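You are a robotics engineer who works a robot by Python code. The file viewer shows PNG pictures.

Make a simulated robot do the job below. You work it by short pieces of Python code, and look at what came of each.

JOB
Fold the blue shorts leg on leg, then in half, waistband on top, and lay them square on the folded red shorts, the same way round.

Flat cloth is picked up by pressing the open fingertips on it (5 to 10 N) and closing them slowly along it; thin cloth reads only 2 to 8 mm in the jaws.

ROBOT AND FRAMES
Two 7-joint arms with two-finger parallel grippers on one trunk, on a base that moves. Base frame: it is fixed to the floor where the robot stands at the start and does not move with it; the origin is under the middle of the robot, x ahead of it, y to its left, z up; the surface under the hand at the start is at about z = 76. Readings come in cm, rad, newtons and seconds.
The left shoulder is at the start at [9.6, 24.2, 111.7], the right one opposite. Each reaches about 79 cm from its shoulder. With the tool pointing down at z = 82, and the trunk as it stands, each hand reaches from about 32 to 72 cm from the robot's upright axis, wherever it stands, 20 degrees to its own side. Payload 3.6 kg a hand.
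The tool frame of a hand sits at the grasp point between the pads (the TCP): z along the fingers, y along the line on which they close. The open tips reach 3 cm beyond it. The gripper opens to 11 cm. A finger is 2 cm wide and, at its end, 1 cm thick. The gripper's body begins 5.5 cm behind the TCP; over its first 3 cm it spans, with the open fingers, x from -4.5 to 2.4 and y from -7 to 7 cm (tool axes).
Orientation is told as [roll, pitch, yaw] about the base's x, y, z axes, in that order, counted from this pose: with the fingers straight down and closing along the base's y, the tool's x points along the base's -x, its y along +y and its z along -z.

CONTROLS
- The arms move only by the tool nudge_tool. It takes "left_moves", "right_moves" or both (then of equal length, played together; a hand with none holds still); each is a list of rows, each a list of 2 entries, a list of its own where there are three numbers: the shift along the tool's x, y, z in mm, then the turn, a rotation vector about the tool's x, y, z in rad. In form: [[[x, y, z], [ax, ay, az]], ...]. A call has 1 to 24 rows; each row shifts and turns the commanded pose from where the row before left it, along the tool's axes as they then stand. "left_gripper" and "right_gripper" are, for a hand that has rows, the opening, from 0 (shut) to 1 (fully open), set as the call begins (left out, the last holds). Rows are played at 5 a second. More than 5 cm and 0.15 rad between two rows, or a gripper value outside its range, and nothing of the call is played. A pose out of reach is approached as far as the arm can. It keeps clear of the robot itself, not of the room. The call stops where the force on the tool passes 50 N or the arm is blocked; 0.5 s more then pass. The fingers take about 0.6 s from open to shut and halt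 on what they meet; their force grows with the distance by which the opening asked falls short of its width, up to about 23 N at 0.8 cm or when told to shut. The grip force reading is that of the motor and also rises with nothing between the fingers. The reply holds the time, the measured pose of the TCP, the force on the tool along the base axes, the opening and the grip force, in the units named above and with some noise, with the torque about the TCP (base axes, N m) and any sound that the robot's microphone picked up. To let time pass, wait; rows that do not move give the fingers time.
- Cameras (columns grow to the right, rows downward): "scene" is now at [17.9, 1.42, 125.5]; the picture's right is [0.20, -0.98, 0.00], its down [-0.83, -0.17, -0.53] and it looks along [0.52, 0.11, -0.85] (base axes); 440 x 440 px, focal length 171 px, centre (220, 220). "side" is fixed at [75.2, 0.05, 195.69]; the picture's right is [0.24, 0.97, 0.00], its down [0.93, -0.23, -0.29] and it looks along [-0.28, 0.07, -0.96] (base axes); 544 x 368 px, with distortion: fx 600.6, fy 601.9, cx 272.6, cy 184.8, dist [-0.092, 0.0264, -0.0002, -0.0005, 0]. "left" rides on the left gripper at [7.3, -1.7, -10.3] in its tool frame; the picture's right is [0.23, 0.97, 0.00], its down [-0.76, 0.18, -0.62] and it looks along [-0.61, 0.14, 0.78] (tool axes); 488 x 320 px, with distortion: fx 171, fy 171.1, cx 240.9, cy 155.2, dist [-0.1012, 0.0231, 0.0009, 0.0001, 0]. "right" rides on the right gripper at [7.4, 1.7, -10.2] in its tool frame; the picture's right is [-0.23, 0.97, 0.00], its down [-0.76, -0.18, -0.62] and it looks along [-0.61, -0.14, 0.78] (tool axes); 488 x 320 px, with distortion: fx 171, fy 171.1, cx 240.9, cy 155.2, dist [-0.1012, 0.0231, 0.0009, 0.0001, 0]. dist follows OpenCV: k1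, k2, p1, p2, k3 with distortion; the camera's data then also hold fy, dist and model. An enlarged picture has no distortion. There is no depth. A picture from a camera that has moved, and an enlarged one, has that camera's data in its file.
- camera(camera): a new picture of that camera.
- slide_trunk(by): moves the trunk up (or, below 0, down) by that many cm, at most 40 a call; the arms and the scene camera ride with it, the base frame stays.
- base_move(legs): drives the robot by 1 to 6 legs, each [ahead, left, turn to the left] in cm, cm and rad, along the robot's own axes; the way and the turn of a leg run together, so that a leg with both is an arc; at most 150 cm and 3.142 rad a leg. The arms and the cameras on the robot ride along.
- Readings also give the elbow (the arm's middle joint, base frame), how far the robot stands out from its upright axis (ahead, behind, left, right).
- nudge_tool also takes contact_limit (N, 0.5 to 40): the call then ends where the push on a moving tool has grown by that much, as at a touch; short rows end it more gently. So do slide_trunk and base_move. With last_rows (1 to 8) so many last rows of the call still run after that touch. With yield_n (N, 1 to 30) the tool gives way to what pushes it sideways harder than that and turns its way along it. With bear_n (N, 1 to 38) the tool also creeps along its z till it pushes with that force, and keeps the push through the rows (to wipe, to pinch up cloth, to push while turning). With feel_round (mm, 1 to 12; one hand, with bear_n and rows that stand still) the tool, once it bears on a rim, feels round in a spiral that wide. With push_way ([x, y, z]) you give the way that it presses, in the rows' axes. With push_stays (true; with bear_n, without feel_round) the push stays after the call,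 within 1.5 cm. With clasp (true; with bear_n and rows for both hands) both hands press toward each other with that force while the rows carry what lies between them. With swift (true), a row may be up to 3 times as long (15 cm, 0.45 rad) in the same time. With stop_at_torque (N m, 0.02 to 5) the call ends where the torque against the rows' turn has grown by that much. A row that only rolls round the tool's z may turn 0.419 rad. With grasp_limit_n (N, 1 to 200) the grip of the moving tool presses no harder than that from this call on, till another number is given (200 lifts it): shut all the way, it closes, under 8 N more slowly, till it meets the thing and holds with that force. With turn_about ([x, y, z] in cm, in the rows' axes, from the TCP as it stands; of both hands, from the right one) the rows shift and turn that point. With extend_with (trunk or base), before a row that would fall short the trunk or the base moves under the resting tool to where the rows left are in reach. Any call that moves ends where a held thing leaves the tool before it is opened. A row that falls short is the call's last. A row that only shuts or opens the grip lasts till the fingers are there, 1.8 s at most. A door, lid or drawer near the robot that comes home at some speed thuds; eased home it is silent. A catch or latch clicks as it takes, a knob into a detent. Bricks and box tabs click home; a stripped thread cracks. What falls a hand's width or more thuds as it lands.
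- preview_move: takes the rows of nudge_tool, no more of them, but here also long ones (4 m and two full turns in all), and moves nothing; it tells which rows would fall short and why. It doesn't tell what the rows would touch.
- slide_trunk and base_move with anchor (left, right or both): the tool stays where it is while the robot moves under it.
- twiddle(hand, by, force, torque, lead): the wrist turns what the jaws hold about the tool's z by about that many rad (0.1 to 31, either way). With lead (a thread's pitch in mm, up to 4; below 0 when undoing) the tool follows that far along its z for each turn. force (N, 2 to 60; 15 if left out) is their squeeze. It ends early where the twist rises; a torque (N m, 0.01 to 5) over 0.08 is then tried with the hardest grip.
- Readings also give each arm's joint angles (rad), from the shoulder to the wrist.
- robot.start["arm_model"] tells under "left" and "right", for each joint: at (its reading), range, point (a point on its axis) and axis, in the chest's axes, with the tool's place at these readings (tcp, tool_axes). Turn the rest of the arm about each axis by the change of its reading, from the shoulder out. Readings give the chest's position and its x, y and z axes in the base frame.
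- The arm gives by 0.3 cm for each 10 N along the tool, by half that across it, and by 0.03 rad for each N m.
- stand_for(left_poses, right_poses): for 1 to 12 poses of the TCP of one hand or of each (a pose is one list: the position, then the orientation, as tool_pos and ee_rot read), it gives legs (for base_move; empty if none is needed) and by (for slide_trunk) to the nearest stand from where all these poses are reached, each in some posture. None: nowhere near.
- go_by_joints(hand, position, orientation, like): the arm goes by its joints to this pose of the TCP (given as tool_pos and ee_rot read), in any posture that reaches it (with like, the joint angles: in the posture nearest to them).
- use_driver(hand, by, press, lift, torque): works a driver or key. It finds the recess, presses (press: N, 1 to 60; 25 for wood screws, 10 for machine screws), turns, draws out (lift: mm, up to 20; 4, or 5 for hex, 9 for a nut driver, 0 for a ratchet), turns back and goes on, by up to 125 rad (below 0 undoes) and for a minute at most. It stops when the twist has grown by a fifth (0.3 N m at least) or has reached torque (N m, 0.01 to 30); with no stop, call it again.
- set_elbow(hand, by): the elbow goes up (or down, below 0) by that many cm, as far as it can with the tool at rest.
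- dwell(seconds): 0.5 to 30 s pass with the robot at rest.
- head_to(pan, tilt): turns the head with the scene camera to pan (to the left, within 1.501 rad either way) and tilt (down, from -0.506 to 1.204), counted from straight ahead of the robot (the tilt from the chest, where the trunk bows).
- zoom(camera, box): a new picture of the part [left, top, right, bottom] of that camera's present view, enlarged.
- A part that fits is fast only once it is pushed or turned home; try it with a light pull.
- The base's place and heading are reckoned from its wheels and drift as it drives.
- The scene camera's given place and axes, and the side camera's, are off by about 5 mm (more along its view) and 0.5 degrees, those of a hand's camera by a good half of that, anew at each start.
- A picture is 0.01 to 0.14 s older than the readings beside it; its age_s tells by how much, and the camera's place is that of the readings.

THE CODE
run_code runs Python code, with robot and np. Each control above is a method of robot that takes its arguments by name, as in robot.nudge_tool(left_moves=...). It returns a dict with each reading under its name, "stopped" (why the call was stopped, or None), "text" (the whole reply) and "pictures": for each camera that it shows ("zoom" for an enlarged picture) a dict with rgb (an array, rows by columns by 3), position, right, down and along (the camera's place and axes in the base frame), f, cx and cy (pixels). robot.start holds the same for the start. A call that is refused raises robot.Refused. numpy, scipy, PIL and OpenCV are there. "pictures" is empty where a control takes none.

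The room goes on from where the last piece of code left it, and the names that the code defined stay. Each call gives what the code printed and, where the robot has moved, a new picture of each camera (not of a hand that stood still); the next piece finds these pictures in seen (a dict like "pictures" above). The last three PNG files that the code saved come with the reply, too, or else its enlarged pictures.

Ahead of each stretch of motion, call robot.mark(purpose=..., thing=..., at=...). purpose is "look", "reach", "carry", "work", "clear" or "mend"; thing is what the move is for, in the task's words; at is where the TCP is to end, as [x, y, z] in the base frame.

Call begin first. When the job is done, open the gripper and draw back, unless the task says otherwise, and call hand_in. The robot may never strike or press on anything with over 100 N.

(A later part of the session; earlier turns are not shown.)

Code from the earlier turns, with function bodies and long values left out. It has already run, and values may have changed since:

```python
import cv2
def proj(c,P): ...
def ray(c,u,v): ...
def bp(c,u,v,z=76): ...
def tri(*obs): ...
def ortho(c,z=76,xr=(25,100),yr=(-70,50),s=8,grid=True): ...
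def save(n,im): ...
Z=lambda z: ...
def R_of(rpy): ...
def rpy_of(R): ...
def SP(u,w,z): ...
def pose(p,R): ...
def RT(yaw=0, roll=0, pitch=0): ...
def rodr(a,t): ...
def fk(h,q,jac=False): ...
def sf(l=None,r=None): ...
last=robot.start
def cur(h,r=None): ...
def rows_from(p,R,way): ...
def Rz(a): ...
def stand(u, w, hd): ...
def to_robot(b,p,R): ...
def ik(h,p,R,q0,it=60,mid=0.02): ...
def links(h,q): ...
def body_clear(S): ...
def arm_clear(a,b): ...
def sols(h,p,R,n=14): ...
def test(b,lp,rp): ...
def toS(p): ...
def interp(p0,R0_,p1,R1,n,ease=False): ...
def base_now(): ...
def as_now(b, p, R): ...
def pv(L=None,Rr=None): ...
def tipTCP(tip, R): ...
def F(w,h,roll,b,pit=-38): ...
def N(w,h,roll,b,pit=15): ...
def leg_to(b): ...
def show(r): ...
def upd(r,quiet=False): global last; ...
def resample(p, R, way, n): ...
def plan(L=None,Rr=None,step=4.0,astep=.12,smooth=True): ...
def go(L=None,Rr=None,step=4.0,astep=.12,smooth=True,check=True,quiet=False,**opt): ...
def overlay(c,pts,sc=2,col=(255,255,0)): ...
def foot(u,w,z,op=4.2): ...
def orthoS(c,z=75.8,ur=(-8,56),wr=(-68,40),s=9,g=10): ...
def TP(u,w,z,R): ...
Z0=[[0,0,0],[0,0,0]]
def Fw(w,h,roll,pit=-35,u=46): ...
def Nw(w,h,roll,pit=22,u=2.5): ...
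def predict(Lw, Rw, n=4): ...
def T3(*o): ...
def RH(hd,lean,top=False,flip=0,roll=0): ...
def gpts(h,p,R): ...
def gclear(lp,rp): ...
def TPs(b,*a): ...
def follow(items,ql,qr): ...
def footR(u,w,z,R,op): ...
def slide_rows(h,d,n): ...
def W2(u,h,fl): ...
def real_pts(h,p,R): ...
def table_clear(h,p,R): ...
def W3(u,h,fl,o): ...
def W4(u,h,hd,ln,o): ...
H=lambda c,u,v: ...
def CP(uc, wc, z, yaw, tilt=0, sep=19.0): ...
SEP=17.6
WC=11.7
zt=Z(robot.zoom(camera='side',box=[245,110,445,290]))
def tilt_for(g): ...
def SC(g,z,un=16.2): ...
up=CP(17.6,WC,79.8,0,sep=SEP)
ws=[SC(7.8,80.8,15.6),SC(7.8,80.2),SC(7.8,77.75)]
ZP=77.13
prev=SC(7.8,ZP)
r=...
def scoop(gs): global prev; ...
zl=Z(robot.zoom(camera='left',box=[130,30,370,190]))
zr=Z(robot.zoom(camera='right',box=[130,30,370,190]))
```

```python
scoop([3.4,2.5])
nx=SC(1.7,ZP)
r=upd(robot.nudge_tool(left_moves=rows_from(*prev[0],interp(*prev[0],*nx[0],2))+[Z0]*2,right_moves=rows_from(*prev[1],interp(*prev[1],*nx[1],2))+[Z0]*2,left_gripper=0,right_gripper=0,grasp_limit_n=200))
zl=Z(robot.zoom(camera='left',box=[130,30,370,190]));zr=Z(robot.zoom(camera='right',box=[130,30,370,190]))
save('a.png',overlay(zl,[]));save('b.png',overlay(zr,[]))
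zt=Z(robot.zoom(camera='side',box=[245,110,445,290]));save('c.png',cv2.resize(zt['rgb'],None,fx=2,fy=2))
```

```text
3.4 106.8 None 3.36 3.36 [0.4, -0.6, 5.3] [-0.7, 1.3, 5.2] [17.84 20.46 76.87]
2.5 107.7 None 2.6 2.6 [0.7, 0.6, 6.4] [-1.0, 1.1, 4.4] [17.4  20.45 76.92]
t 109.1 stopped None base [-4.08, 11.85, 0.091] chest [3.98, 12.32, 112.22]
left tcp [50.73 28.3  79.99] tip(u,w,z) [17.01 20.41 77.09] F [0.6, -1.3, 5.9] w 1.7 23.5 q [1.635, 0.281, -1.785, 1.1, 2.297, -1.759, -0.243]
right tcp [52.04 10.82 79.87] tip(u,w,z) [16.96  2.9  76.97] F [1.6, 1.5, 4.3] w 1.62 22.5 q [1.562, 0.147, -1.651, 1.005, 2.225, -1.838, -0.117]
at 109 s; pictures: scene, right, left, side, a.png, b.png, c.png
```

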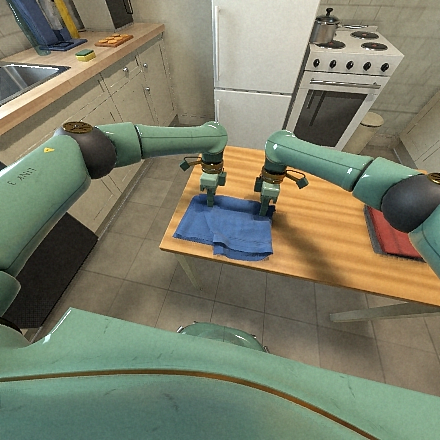

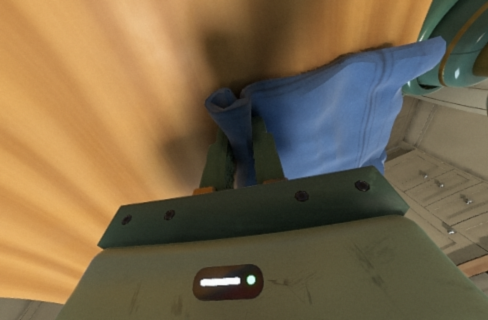

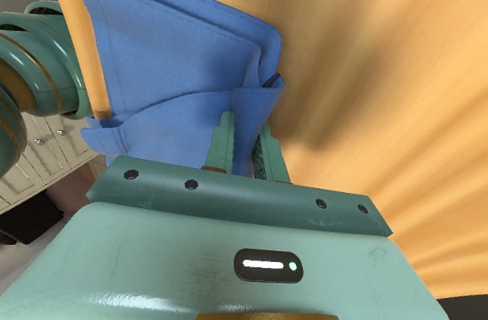

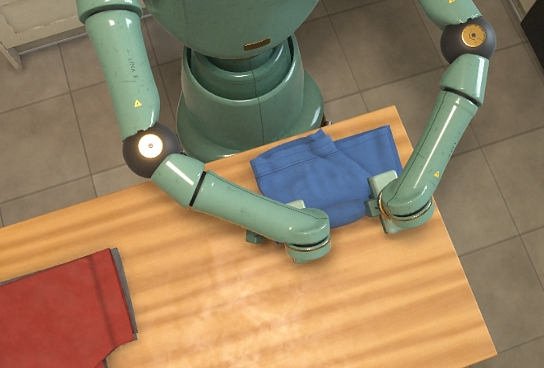

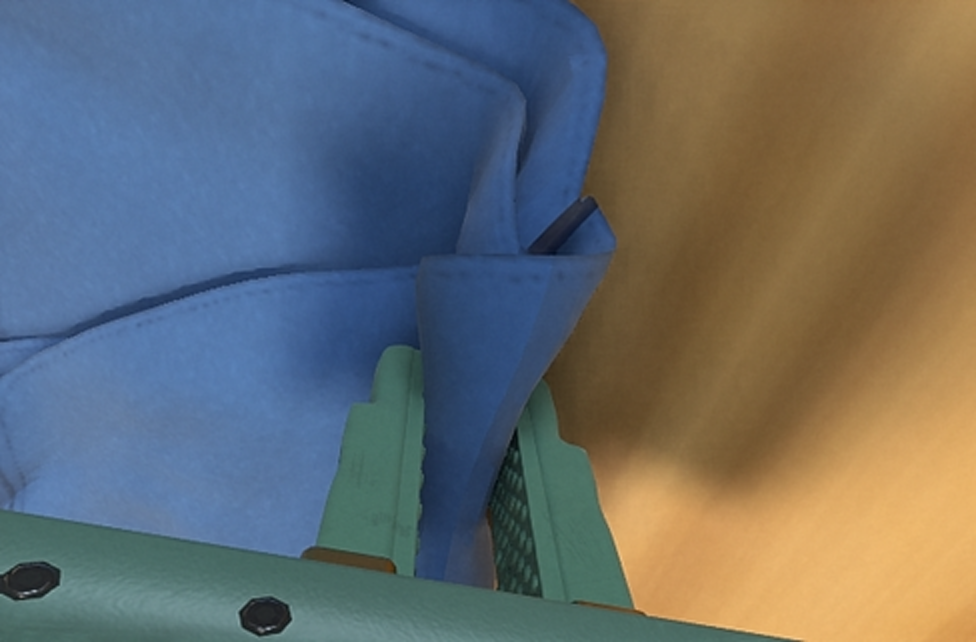

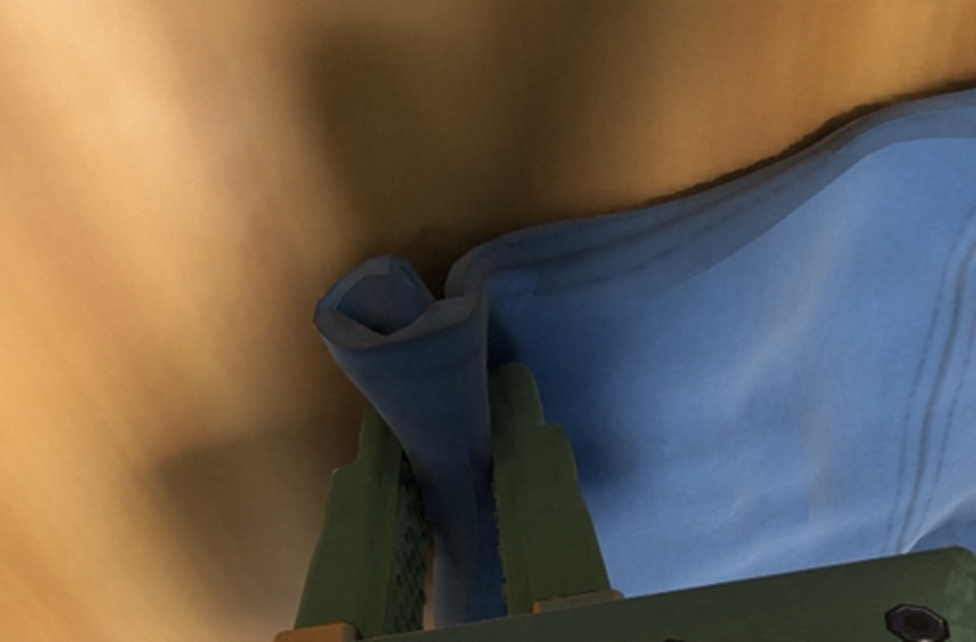

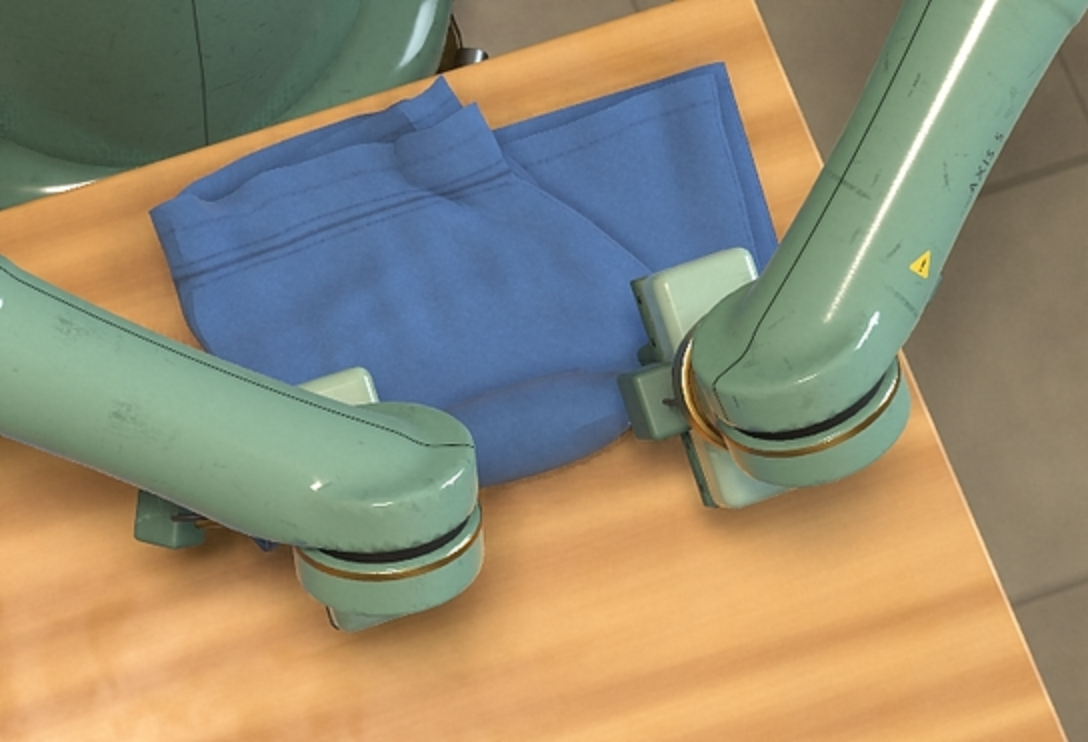

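```python
E=stand(-27,-31,-15);b=base_now()
YF=-88.7;UC=WC+10.0
arr=CP(UC,-31,100,YF,0,SEP)
pre=tuple(as_now(E,*x) for x in arr)
mid=toS((pre[0][0]+pre[1][0])/2);print(mid)
dy=YF-np.degrees(E[2]-b[2])
ws=[CP(16.7,WC,79.5,0,14,SEP),CP(14.5,WC,86,0,9,SEP),CP(11,WC+.5,94,0,2,SEP),CP(9.5,WC+3,99.5,dy*.25,0,SEP),CP(8.8,(WC+mid[1])/2+2,100,dy*.62,0,SEP),pre]
end=[arr,CP(UC,-43,90,YF,-8,SEP),CP(UC,-52.6,80.5,YF,-25,SEP),CP(UC,-58,80.5,YF,-25,SEP)]
follow([(b,cur('left'),cur('right'))]+[(b,)+w for w in ws]+[(E,)+w for w in end],last['left_joint angles'],last['right_joint angles'])
t=pv([w[0] for w in ws]+[as_now(E,*w[0]) for w in end],[w[1] for w in ws]+[as_now(E,*w[1]) for w in end]);print(t)
assert 'every row' in t
robot.mark(purpose='carry',thing='blue shorts',at=[float(a) for a in pre[1][0]])
print(len(plan([w[0] for w in ws],[w[1] for w in ws],step=2.3,astep=.11)['left_moves']))
r=go([w[0] for w in ws],[w[1] for w in ws],step=2.3,astep=.11,check=False)
zs=Z(robot.zoom(camera='scene',box=[110,120,290,300]));save('b.png',cv2.resize(zs['rgb'],None,fx=2,fy=2))
zt=Z(robot.zoom(camera='side',box=[270,60,470,260]));save('c.png',cv2.resize(zt['rgb'],None,fx=2,fy=2))
```

```text
[  8.73  21.51 103.  ]
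err 0.01 0.01 aa 7.7 g 8.5 body 19.9 17.7 [ 1.64  0.27 -1.78  1.07  2.3  -1.77 -0.25] [ 1.56  0.14 -1.65  0.98  2.23 -1.85 -0.13]
err 0.0 0.0 aa 7.6 g 8.6 body 20.6 18.4 [ 1.69  0.3  -1.78  1.16  2.32 -1.78 -0.19] [ 1.61  0.17 -1.65  1.07  2.27 -1.88 -0.07]
err 0.0 0.0 aa 7.6 g 8.6 body 22.1 20.4 [ 1.84  0.42 -1.78  1.47  2.33 -1.77 -0.02] [ 1.76  0.29 -1.65  1.39  2.3  -1.88  0.13]
err 0.0 0.0 aa 7.6 g 8.6 body 18.4 17.2 [ 2.05  0.54 -1.77  1.78  2.37 -1.79  0.17] [ 1.95  0.36 -1.64  1.68  2.36 -1.88  0.35]
err 0.02 0.0 aa 7.6 g 8.6 body 20.4 12.6 [ 2.1   0.59 -1.68  1.74  2.48 -1.95 -0.13] [ 2.16  0.3  -1.69  1.77  2.49 -1.81  0.77]
err 0.0 0.0 aa 7.6 g 8.6 body 22.5 8.3 [ 2.01  0.59 -1.56  1.61  2.48 -2.09 -0.62] [ 2.29  0.11 -1.76  1.75  2.55 -1.64  1.26]
err 0.02 0.0 aa 6.4 g 8.6 body 22.9 5.0 [ 1.92  0.52 -1.44  1.5   2.46 -2.22 -1.07] [ 2.41 -0.12 -1.84  1.6   2.65 -1.51  1.68]
err 0.02 0.0 aa 6.4 g 8.6 body 22.9 5.0 [ 1.92  0.52 -1.44  1.5   2.46 -2.22 -1.07] [ 2.41 -0.12 -1.84  1.6   2.65 -1.51  1.68]
err 0.0 0.0 aa 6.5 g 8.6 body 19.9 7.0 [ 1.65  0.25 -1.34  1.3   2.05 -1.93 -1.21] [ 2.29  0.07 -2.07  1.87  2.33 -1.38  1.68]
err 0.0 0.0 aa 5.9 g 8.6 body 15.8 11.0 [ 1.38  0.09 -1.23  1.09  1.65 -1.46 -1.55] [ 2.16 -0.   -2.35  1.86  2.09 -1.39  1.78]
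err 0.0 0.0 aa 5.3 g 8.6 body 12.6 13.4 [ 1.42 -0.13 -1.21  0.77  1.64 -1.4  -1.66] [ 2.17  0.14 -2.41  1.92  2.   -1.36  1.72]
every row is in reach
21
t 114.2 stopped None base [-4.08, 11.84, 0.091] chest [4.01, 12.32, 112.35]
left tcp [ 49.75  31.89 102.74] tip(u,w,z) [17.09 24.08 99.74] F [-0.3, -0.1, -1.8] w 1.51 19.4 q [1.923, 0.538, -1.463, 1.532, 2.454, -2.189, -1.072]
right tcp [ 33.48  25.49 102.9 ] tip(u,w,z) [ 0.36 18.97 99.9 ] F [0.1, 0.5, -0.9] w 1.49 19.5 q [2.412, -0.129, -1.85, 1.602, 2.651, -1.485, 1.676]
at 115 s; pictures: scene, right, left, side, b.png, c.png
```

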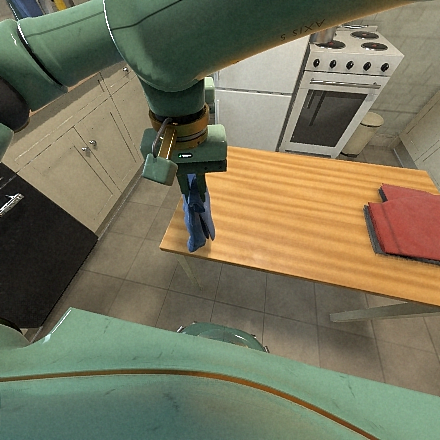

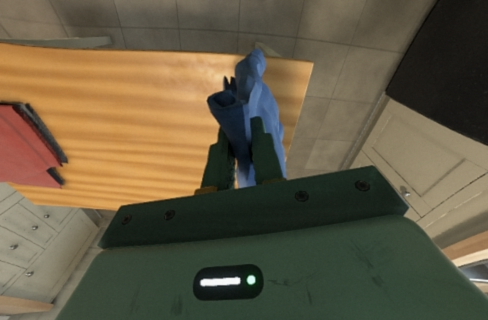

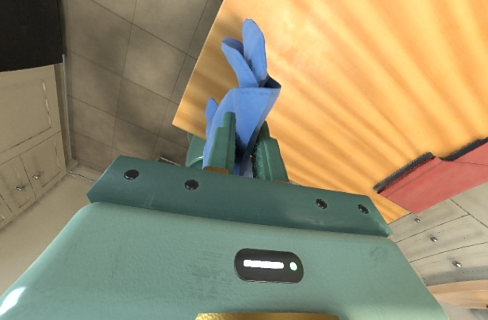

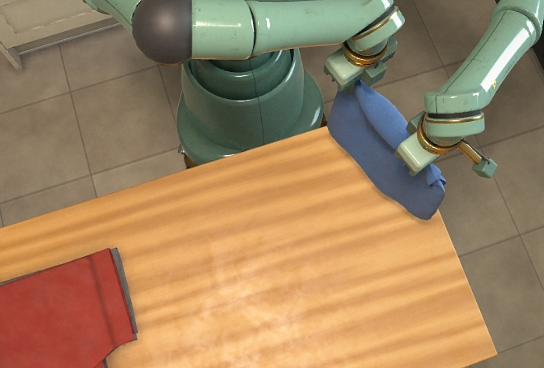

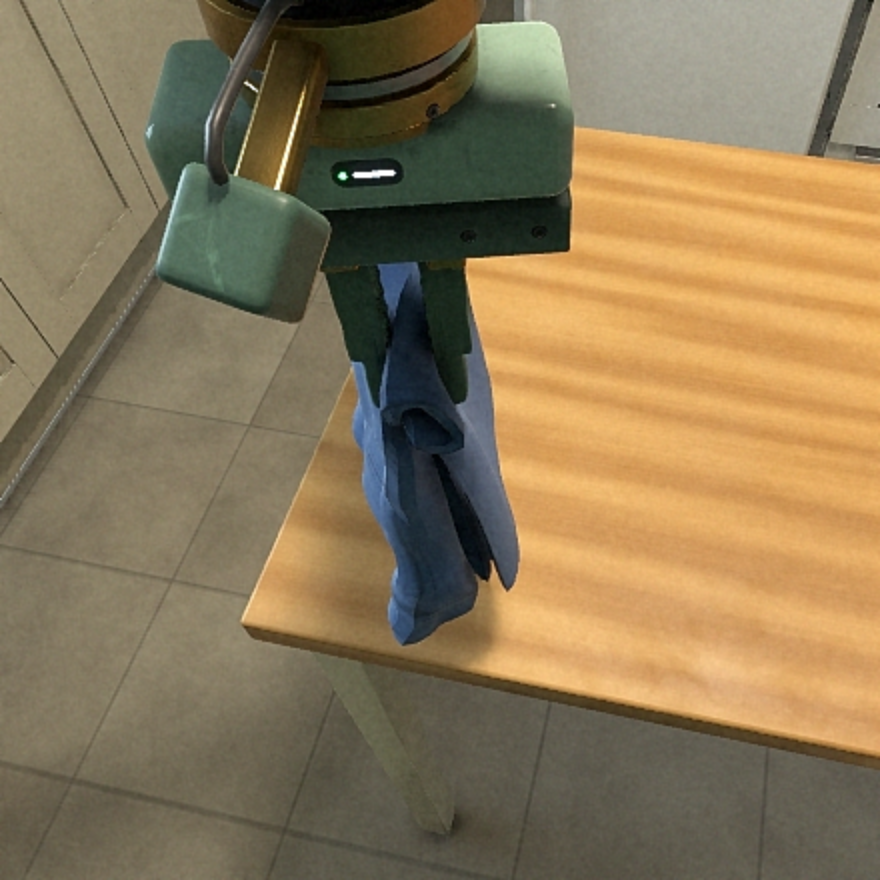

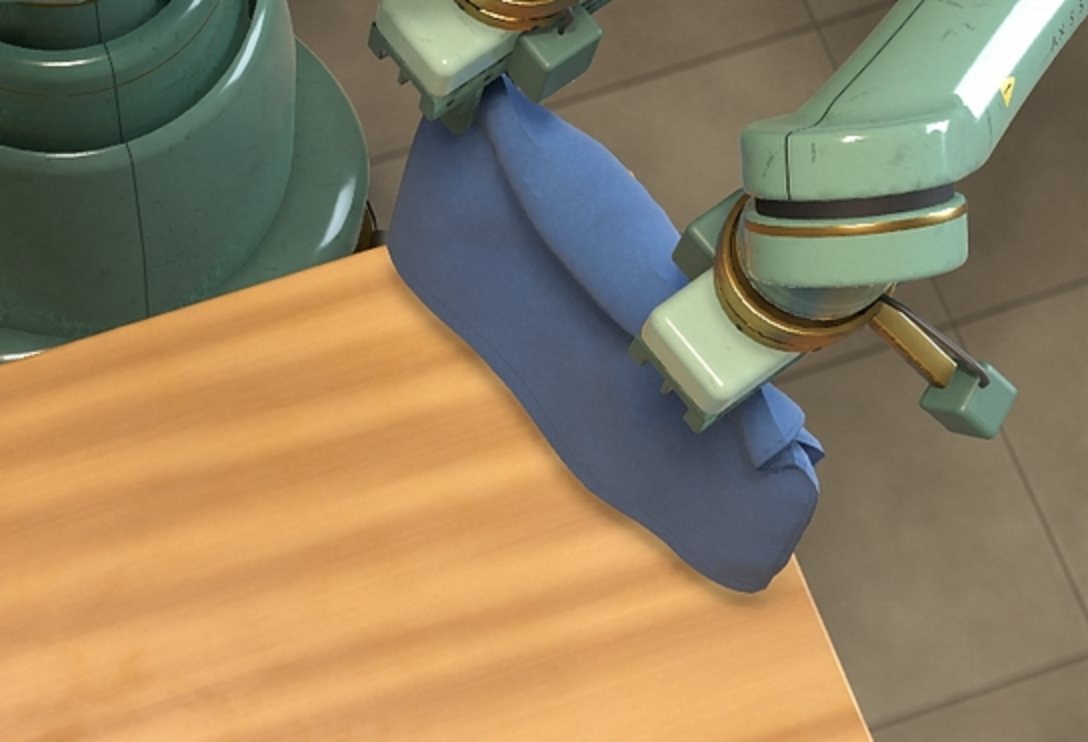

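```python
robot.mark(purpose='carry',thing='blue shorts',at=[float(a) for a in arr[1][0]])
r=upd(robot.base_move(legs=[leg_to(E)]));print(E)
cs=robot.camera(camera='scene')['pictures']['scene']
zs=Z(robot.zoom(camera='scene',box=[150,130,330,310]));save('b.png',cv2.resize(zs['rgb'],None,fx=2,fy=2))
zl=Z(robot.zoom(camera='left',box=[230,20,488,190]));zr=Z(robot.zoom(camera='right',box=[10,30,270,200]))
save('a.png',np.hstack([orthoS(c,z=78.5,wr=(-66,-24),ur=(-6,44),s=11,g=5) for c in (zs,zl,zr)]))
save('c.png',np.vstack([zl['rgb'],zr['rgb']]))
```

```text
t 118.4 stopped None base [11.26, -26.71, -0.186] chest [18.7, -28.17, 112.32]
left tcp [ 67.99 -21.66 102.75] tip(u,w,z) [ 31.07 -30.74  99.75] F [-0.7, -0.4, -1.3] w 1.49 18.7 q [1.923, 0.538, -1.461, 1.532, 2.456, -2.19, -1.075]
right tcp [ 50.64 -23.45 102.85] tip(u,w,z) [ 13.63 -31.16  99.85] F [0.1, 0.4, -1.1] w 1.47 19.4 q [2.41, -0.129, -1.85, 1.602, 2.651, -1.487, 1.674]
[ 10.12 -26.47  -0.18]
at 119 s; pictures: scene, right, left, side, b.png, a.png, c.png
```

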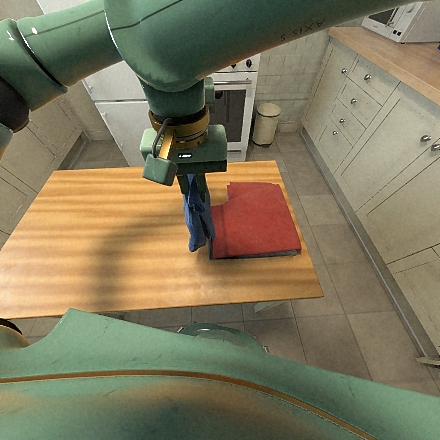

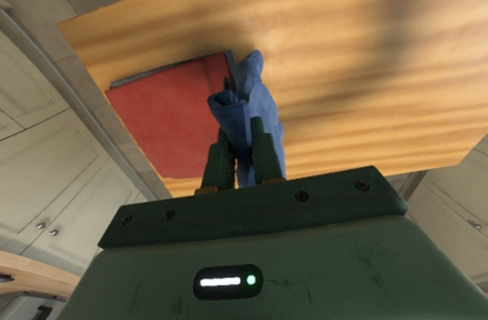

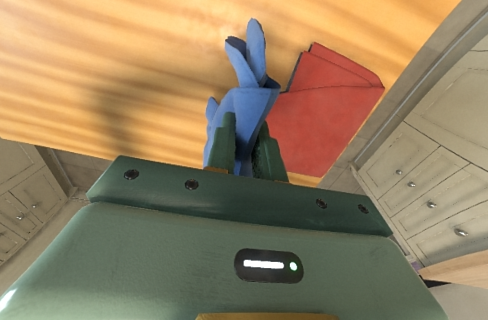

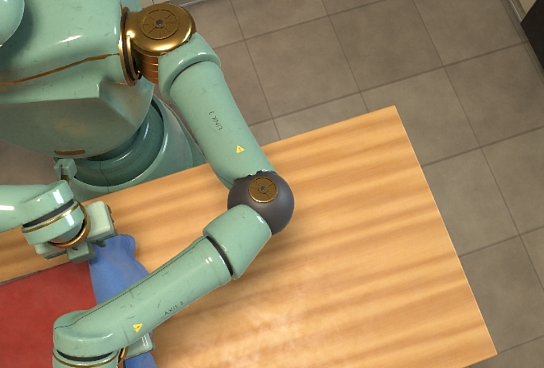

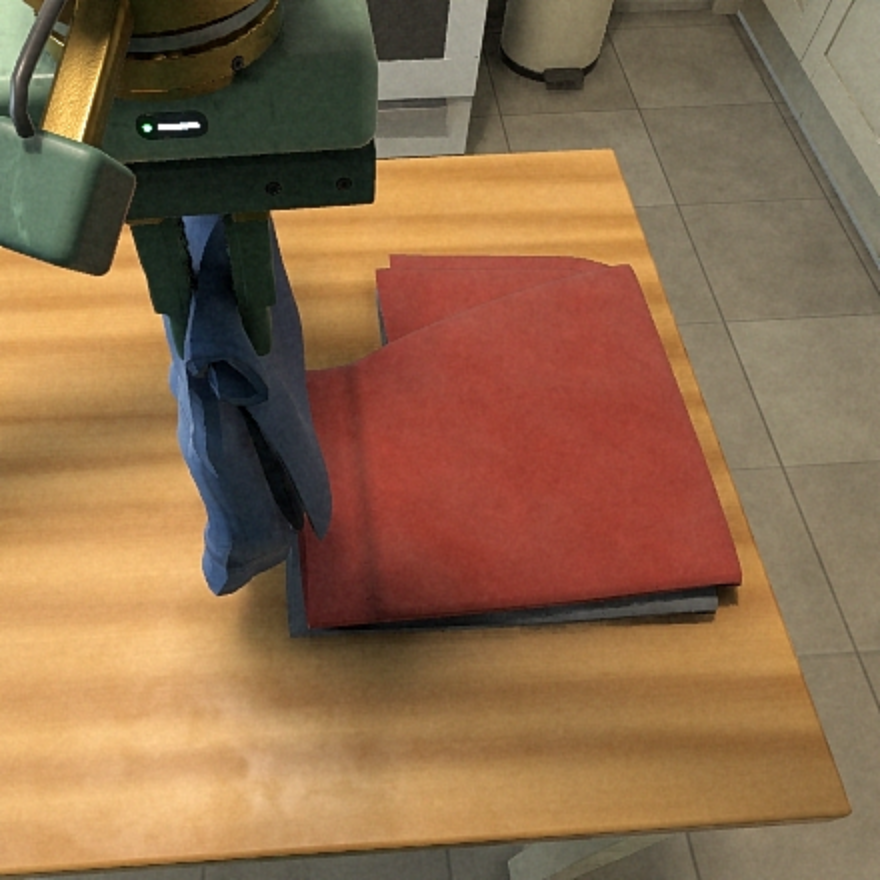

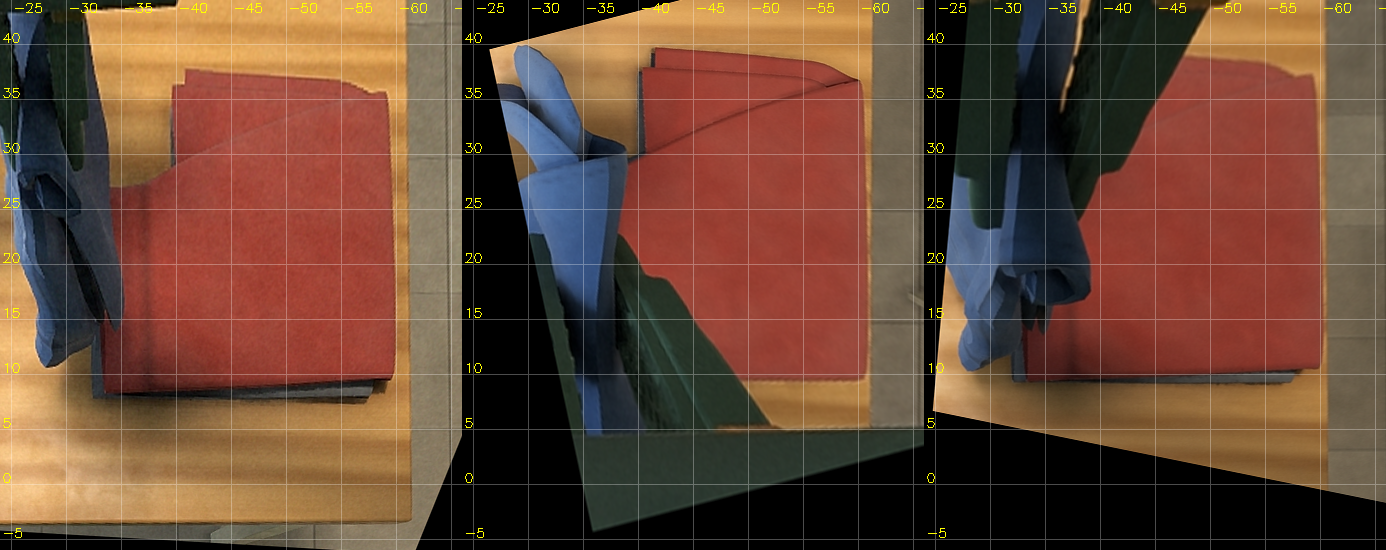

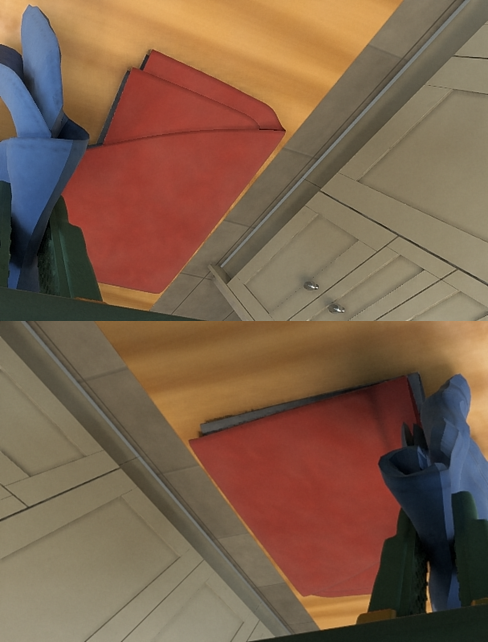

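```python
YF=-87;UC=22.2
ws=[CP(UC,w_,z_,YF,t_,SEP) for w_,z_,t_ in [(-33.3,96.5,0),(-37.6,94,0),(-41.2,91.4,0),(-45,87.6,0),(-48.6,83.9,0)]]
robot.mark(purpose='carry',thing='blue shorts',at=[float(a) for a in CP(UC,-52.9,80.3,YF,0,SEP)[1][0]])
r=go([w[0] for w in ws],[w[1] for w in ws],step=1.5)
zs=Z(robot.zoom(camera='scene',box=[170,140,330,300]));save('b.png',cv2.resize(zs['rgb'],None,fx=2,fy=2))
zl=Z(robot.zoom(camera='left',box=[40,0,400,200]));zr=Z(robot.zoom(camera='right',box=[90,10,450,210]))
save('c.png',cv2.resize(np.vstack([zl['rgb'],zr['rgb']]),None,fx=1.7,fy=1.7))
zq=Z(robot.zoom(camera='side',box=[0,230,200,368]))
save('a.png',np.hstack([orthoS(c,z=79,wr=(-66,-24),ur=(0,44),s=12,g=5) for c in (zs,zq)]))
```

```text
t 123.5 stopped None base [11.26, -26.71, -0.186] chest [18.7, -28.15, 112.33]
left tcp [ 69.23 -38.97  86.88] tip(u,w,z) [ 30.97 -48.1   83.88] F [-0.8, 0.1, -0.5] w 1.49 19.1 q [1.607, -0.03, -1.456, 0.935, 1.96, -1.894, -1.265]
right tcp [ 51.79 -41.29  86.92] tip(u,w,z) [ 13.38 -49.04  83.92] F [1.0, 1.5, -0.6] w 1.47 19.0 q [2.128, 0.319, -2.155, 1.986, 2.042, -1.197, 1.55]
at 125 s; pictures: scene, right, left, side, b.png, c.png, a.png
```

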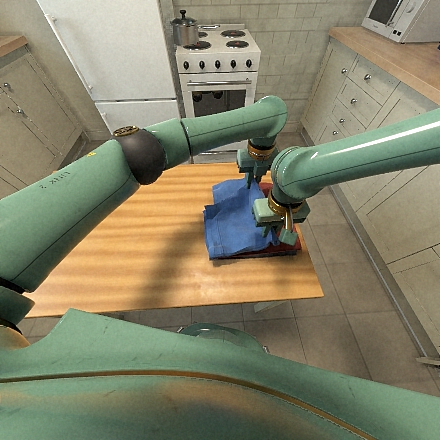

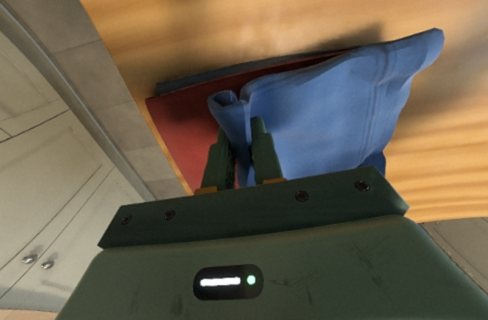

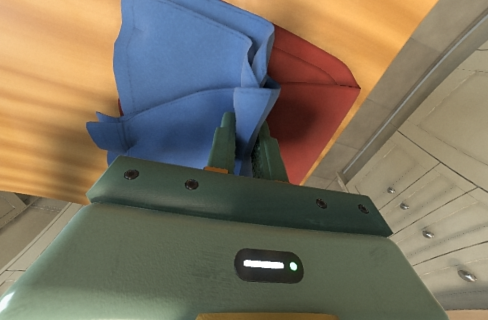

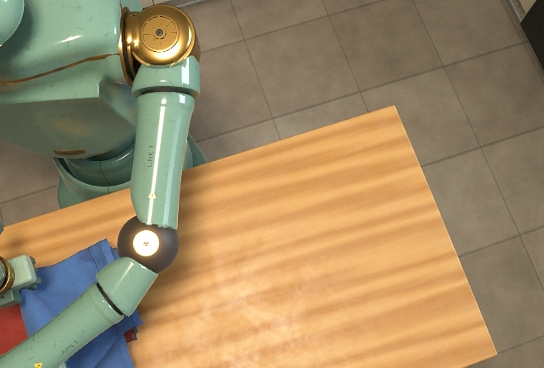

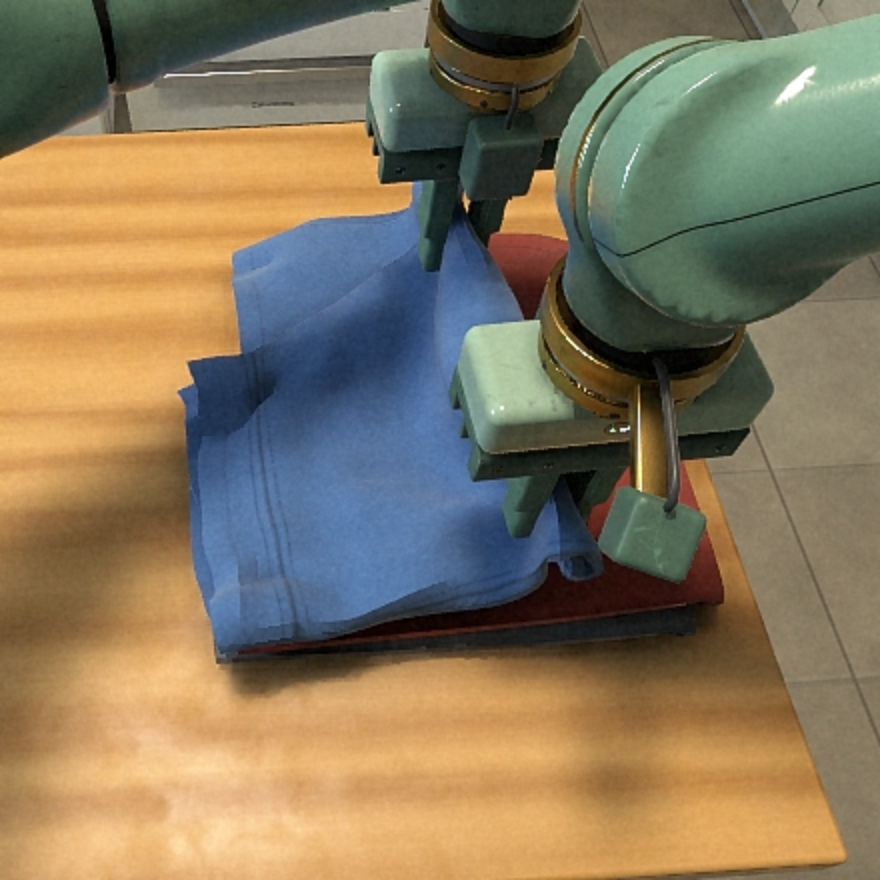

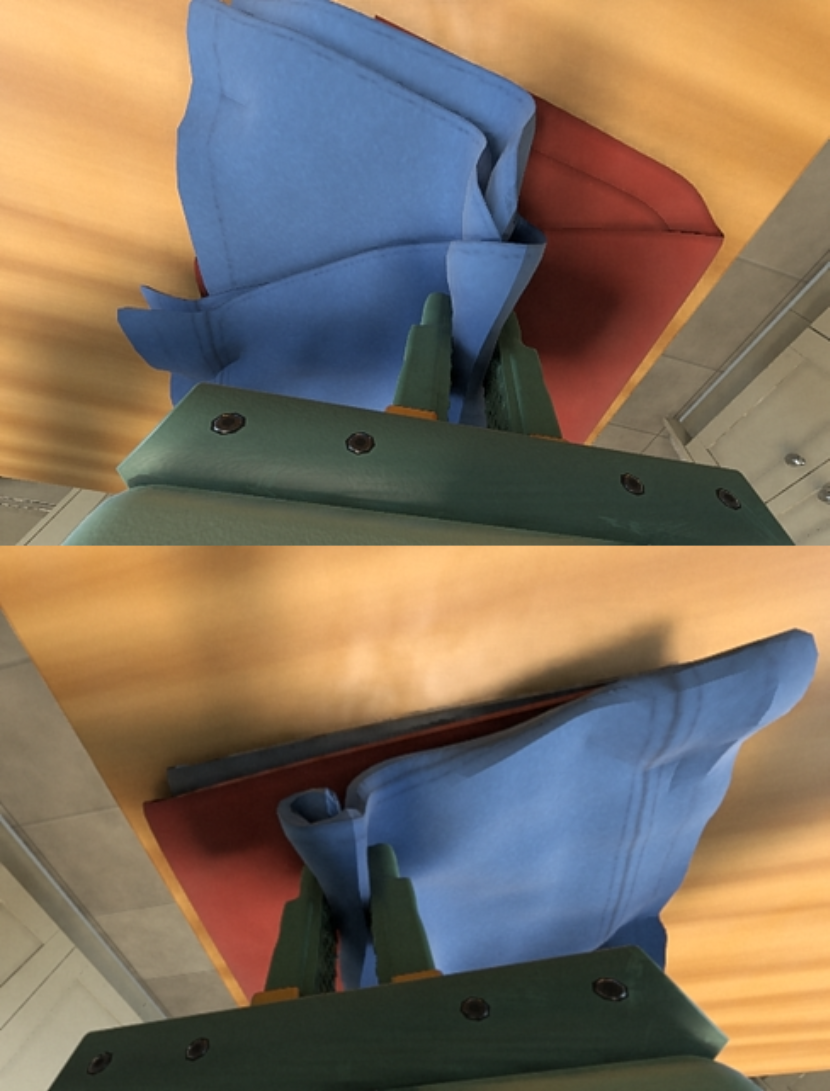

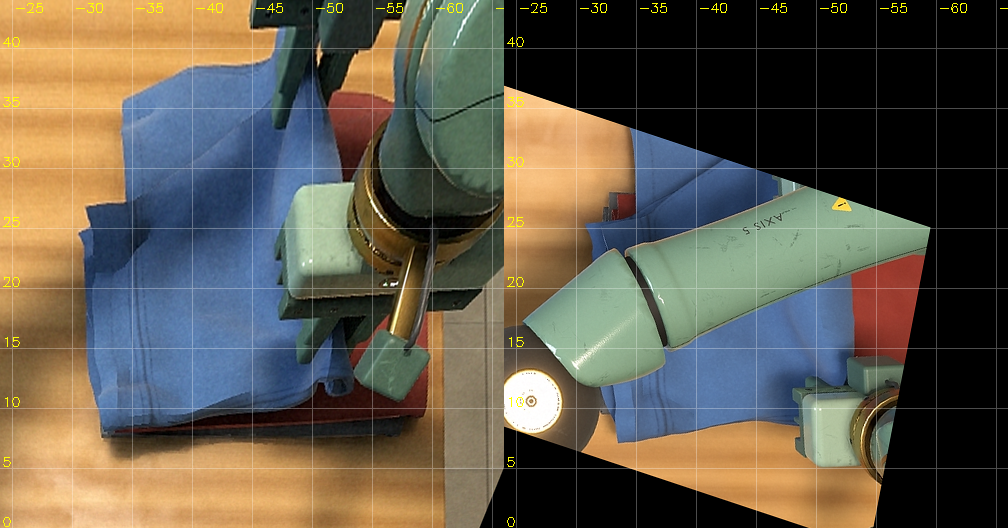

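```python
UC=22.8
ws=[CP(UC-.2,-51,82.6,YF,-8,SEP),CP(UC,-53.2,81.5,YF,-20,SEP)]
robot.mark(purpose='carry',thing='blue shorts',at=[float(a) for a in ws[-1][1][0]])
r=go([w[0] for w in ws],[w[1] for w in ws],step=1.1,astep=.06)
zs=Z(robot.zoom(camera='scene',box=[170,140,330,300]));save('b.png',cv2.resize(zs['rgb'],None,fx=2,fy=2))
zl=Z(robot.zoom(camera='left',box=[40,0,400,200]));zr=Z(robot.zoom(camera='right',box=[90,10,450,210]))
save('c.png',cv2.resize(np.vstack([zl['rgb'],zr['rgb']]),None,fx=1.7,fy=1.7))
zq=Z(robot.zoom(camera='side',box=[0,230,200,368]))
save('a.png',np.hstack([orthoS(c,z=79,wr=(-66,-24),ur=(0,44),s=12,g=5) for c in (zs,zq)]))
```

```text
t 126.8 stopped None base [11.26, -26.71, -0.186] chest [18.7, -28.13, 112.31]
left tcp [ 70.14 -42.51  84.35] tip(u,w,z) [ 31.62 -52.7   81.52] F [-1.1, 0.9, 0.6] w 1.47 19.0 q [1.471, 0.042, -1.335, 1.011, 1.745, -1.503, -1.484]
right tcp [ 52.73 -44.83  84.42] tip(u,w,z) [ 14.11 -53.67  81.6 ] F [0.6, 1.7, 0.6] w 1.45 18.6 q [2.149, 0.124, -2.297, 1.916, 2.03, -1.384, 1.726]
at 127 s; pictures: scene, right, left, side, b.png, c.png, a.png
```

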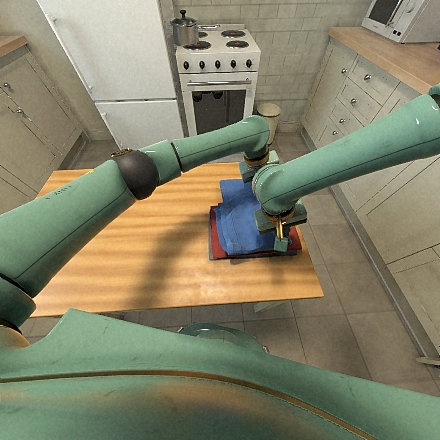

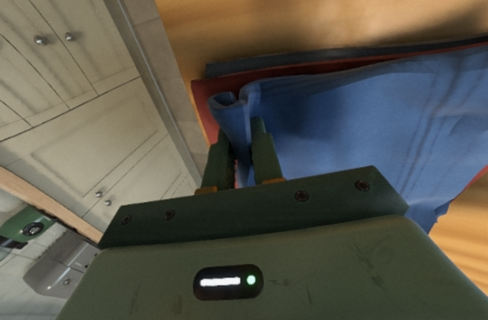

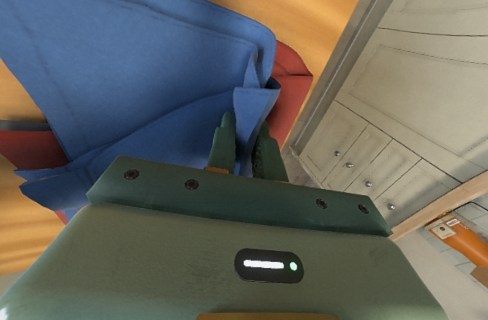

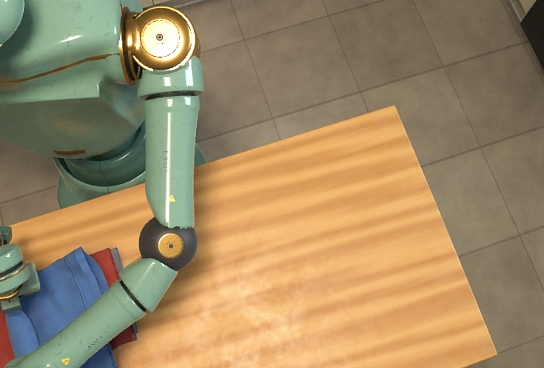

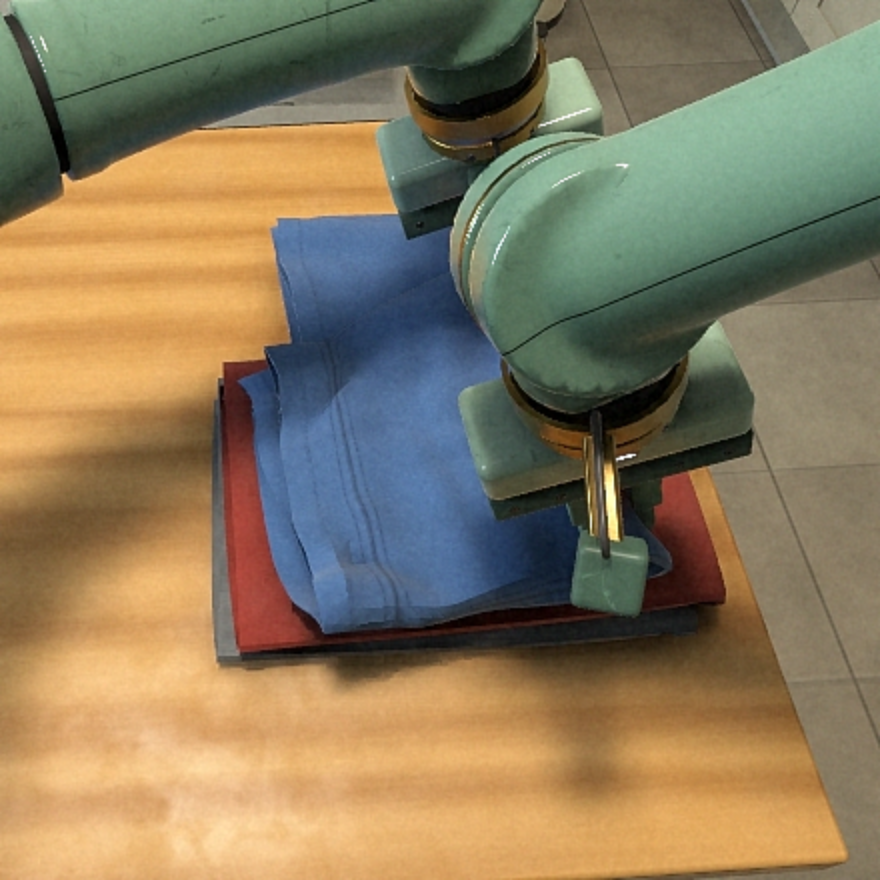

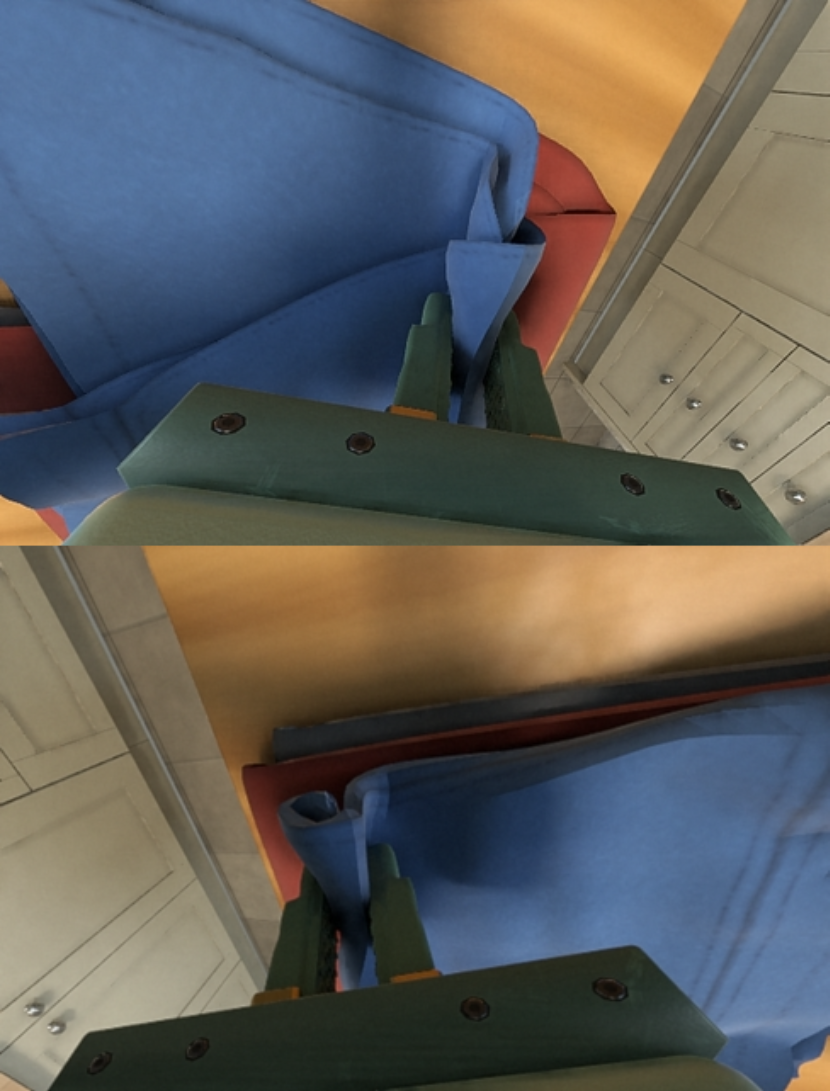

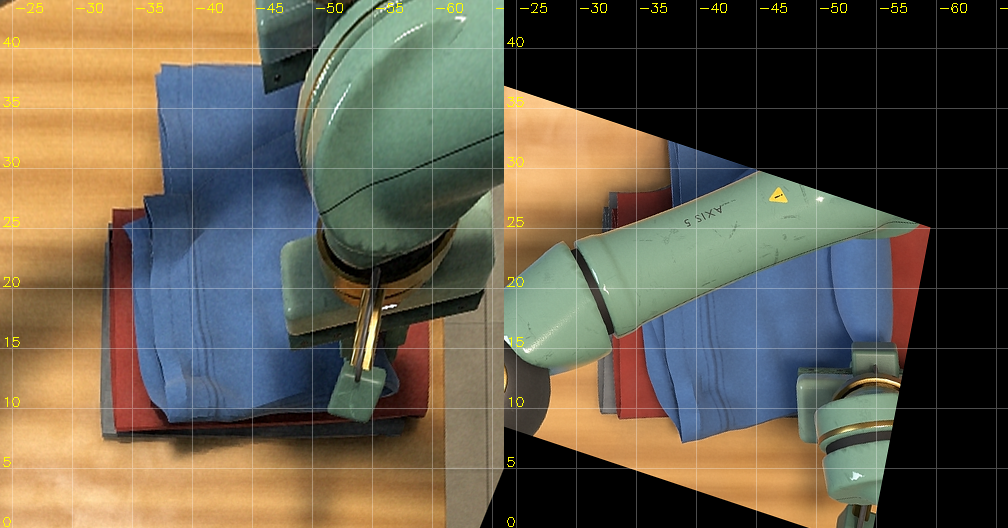

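```python
ws=[CP(UC,-54.4,82.1,YF,-20,SEP),CP(UC,-54.6,84.5,YF,-18,SEP),CP(UC,-53,89,YF,-12,SEP)]
robot.mark(purpose='clear',thing='blue shorts',at=[float(a) for a in ws[-1][1][0]])
kw=plan([w[0] for w in ws],[w[1] for w in ws],step=1.3,astep=.08)
kw={k:v[:1]+[Z0]+v[1:] for k,v in kw.items()}
r=upd(robot.nudge_tool(**kw,left_gripper=5.5/11,right_gripper=5.5/11))
zs=Z(robot.zoom(camera='scene',box=[170,140,330,300]));save('b.png',cv2.resize(zs['rgb'],None,fx=2,fy=2))
zl=Z(robot.zoom(camera='left',box=[40,0,400,200]));zr=Z(robot.zoom(camera='right',box=[90,10,450,210]))
save('c.png',cv2.resize(np.vstack([zl['rgb'],zr['rgb']]),None,fx=1.7,fy=1.7))
zq=Z(robot.zoom(camera='side',box=[0,230,200,368]))
save('a.png',np.hstack([orthoS(c,z=79,wr=(-66,-24),ur=(0,44),s=12,g=5) for c in (zs,zq)]))
```

```text
t 129.5 stopped None base [11.26, -26.71, -0.186] chest [18.7, -28.17, 112.36]
left tcp [ 70.26 -42.7   91.96] tip(u,w,z) [ 31.72 -52.55  89.03] F [-0.2, -0.1, 0.1] w 5.48 0.0 q [1.648, -0.028, -1.347, 0.942, 1.941, -1.761, -1.34]
right tcp [ 52.69 -45.03  91.89] tip(u,w,z) [ 14.01 -53.47  88.96] F [-0.4, 0.6, 0.2] w 5.46 0.1 q [2.257, 0.312, -2.143, 1.988, 2.196, -1.464, 1.611]
at 129 s; pictures: scene, right, left, side, b.png, c.png, a.png
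```

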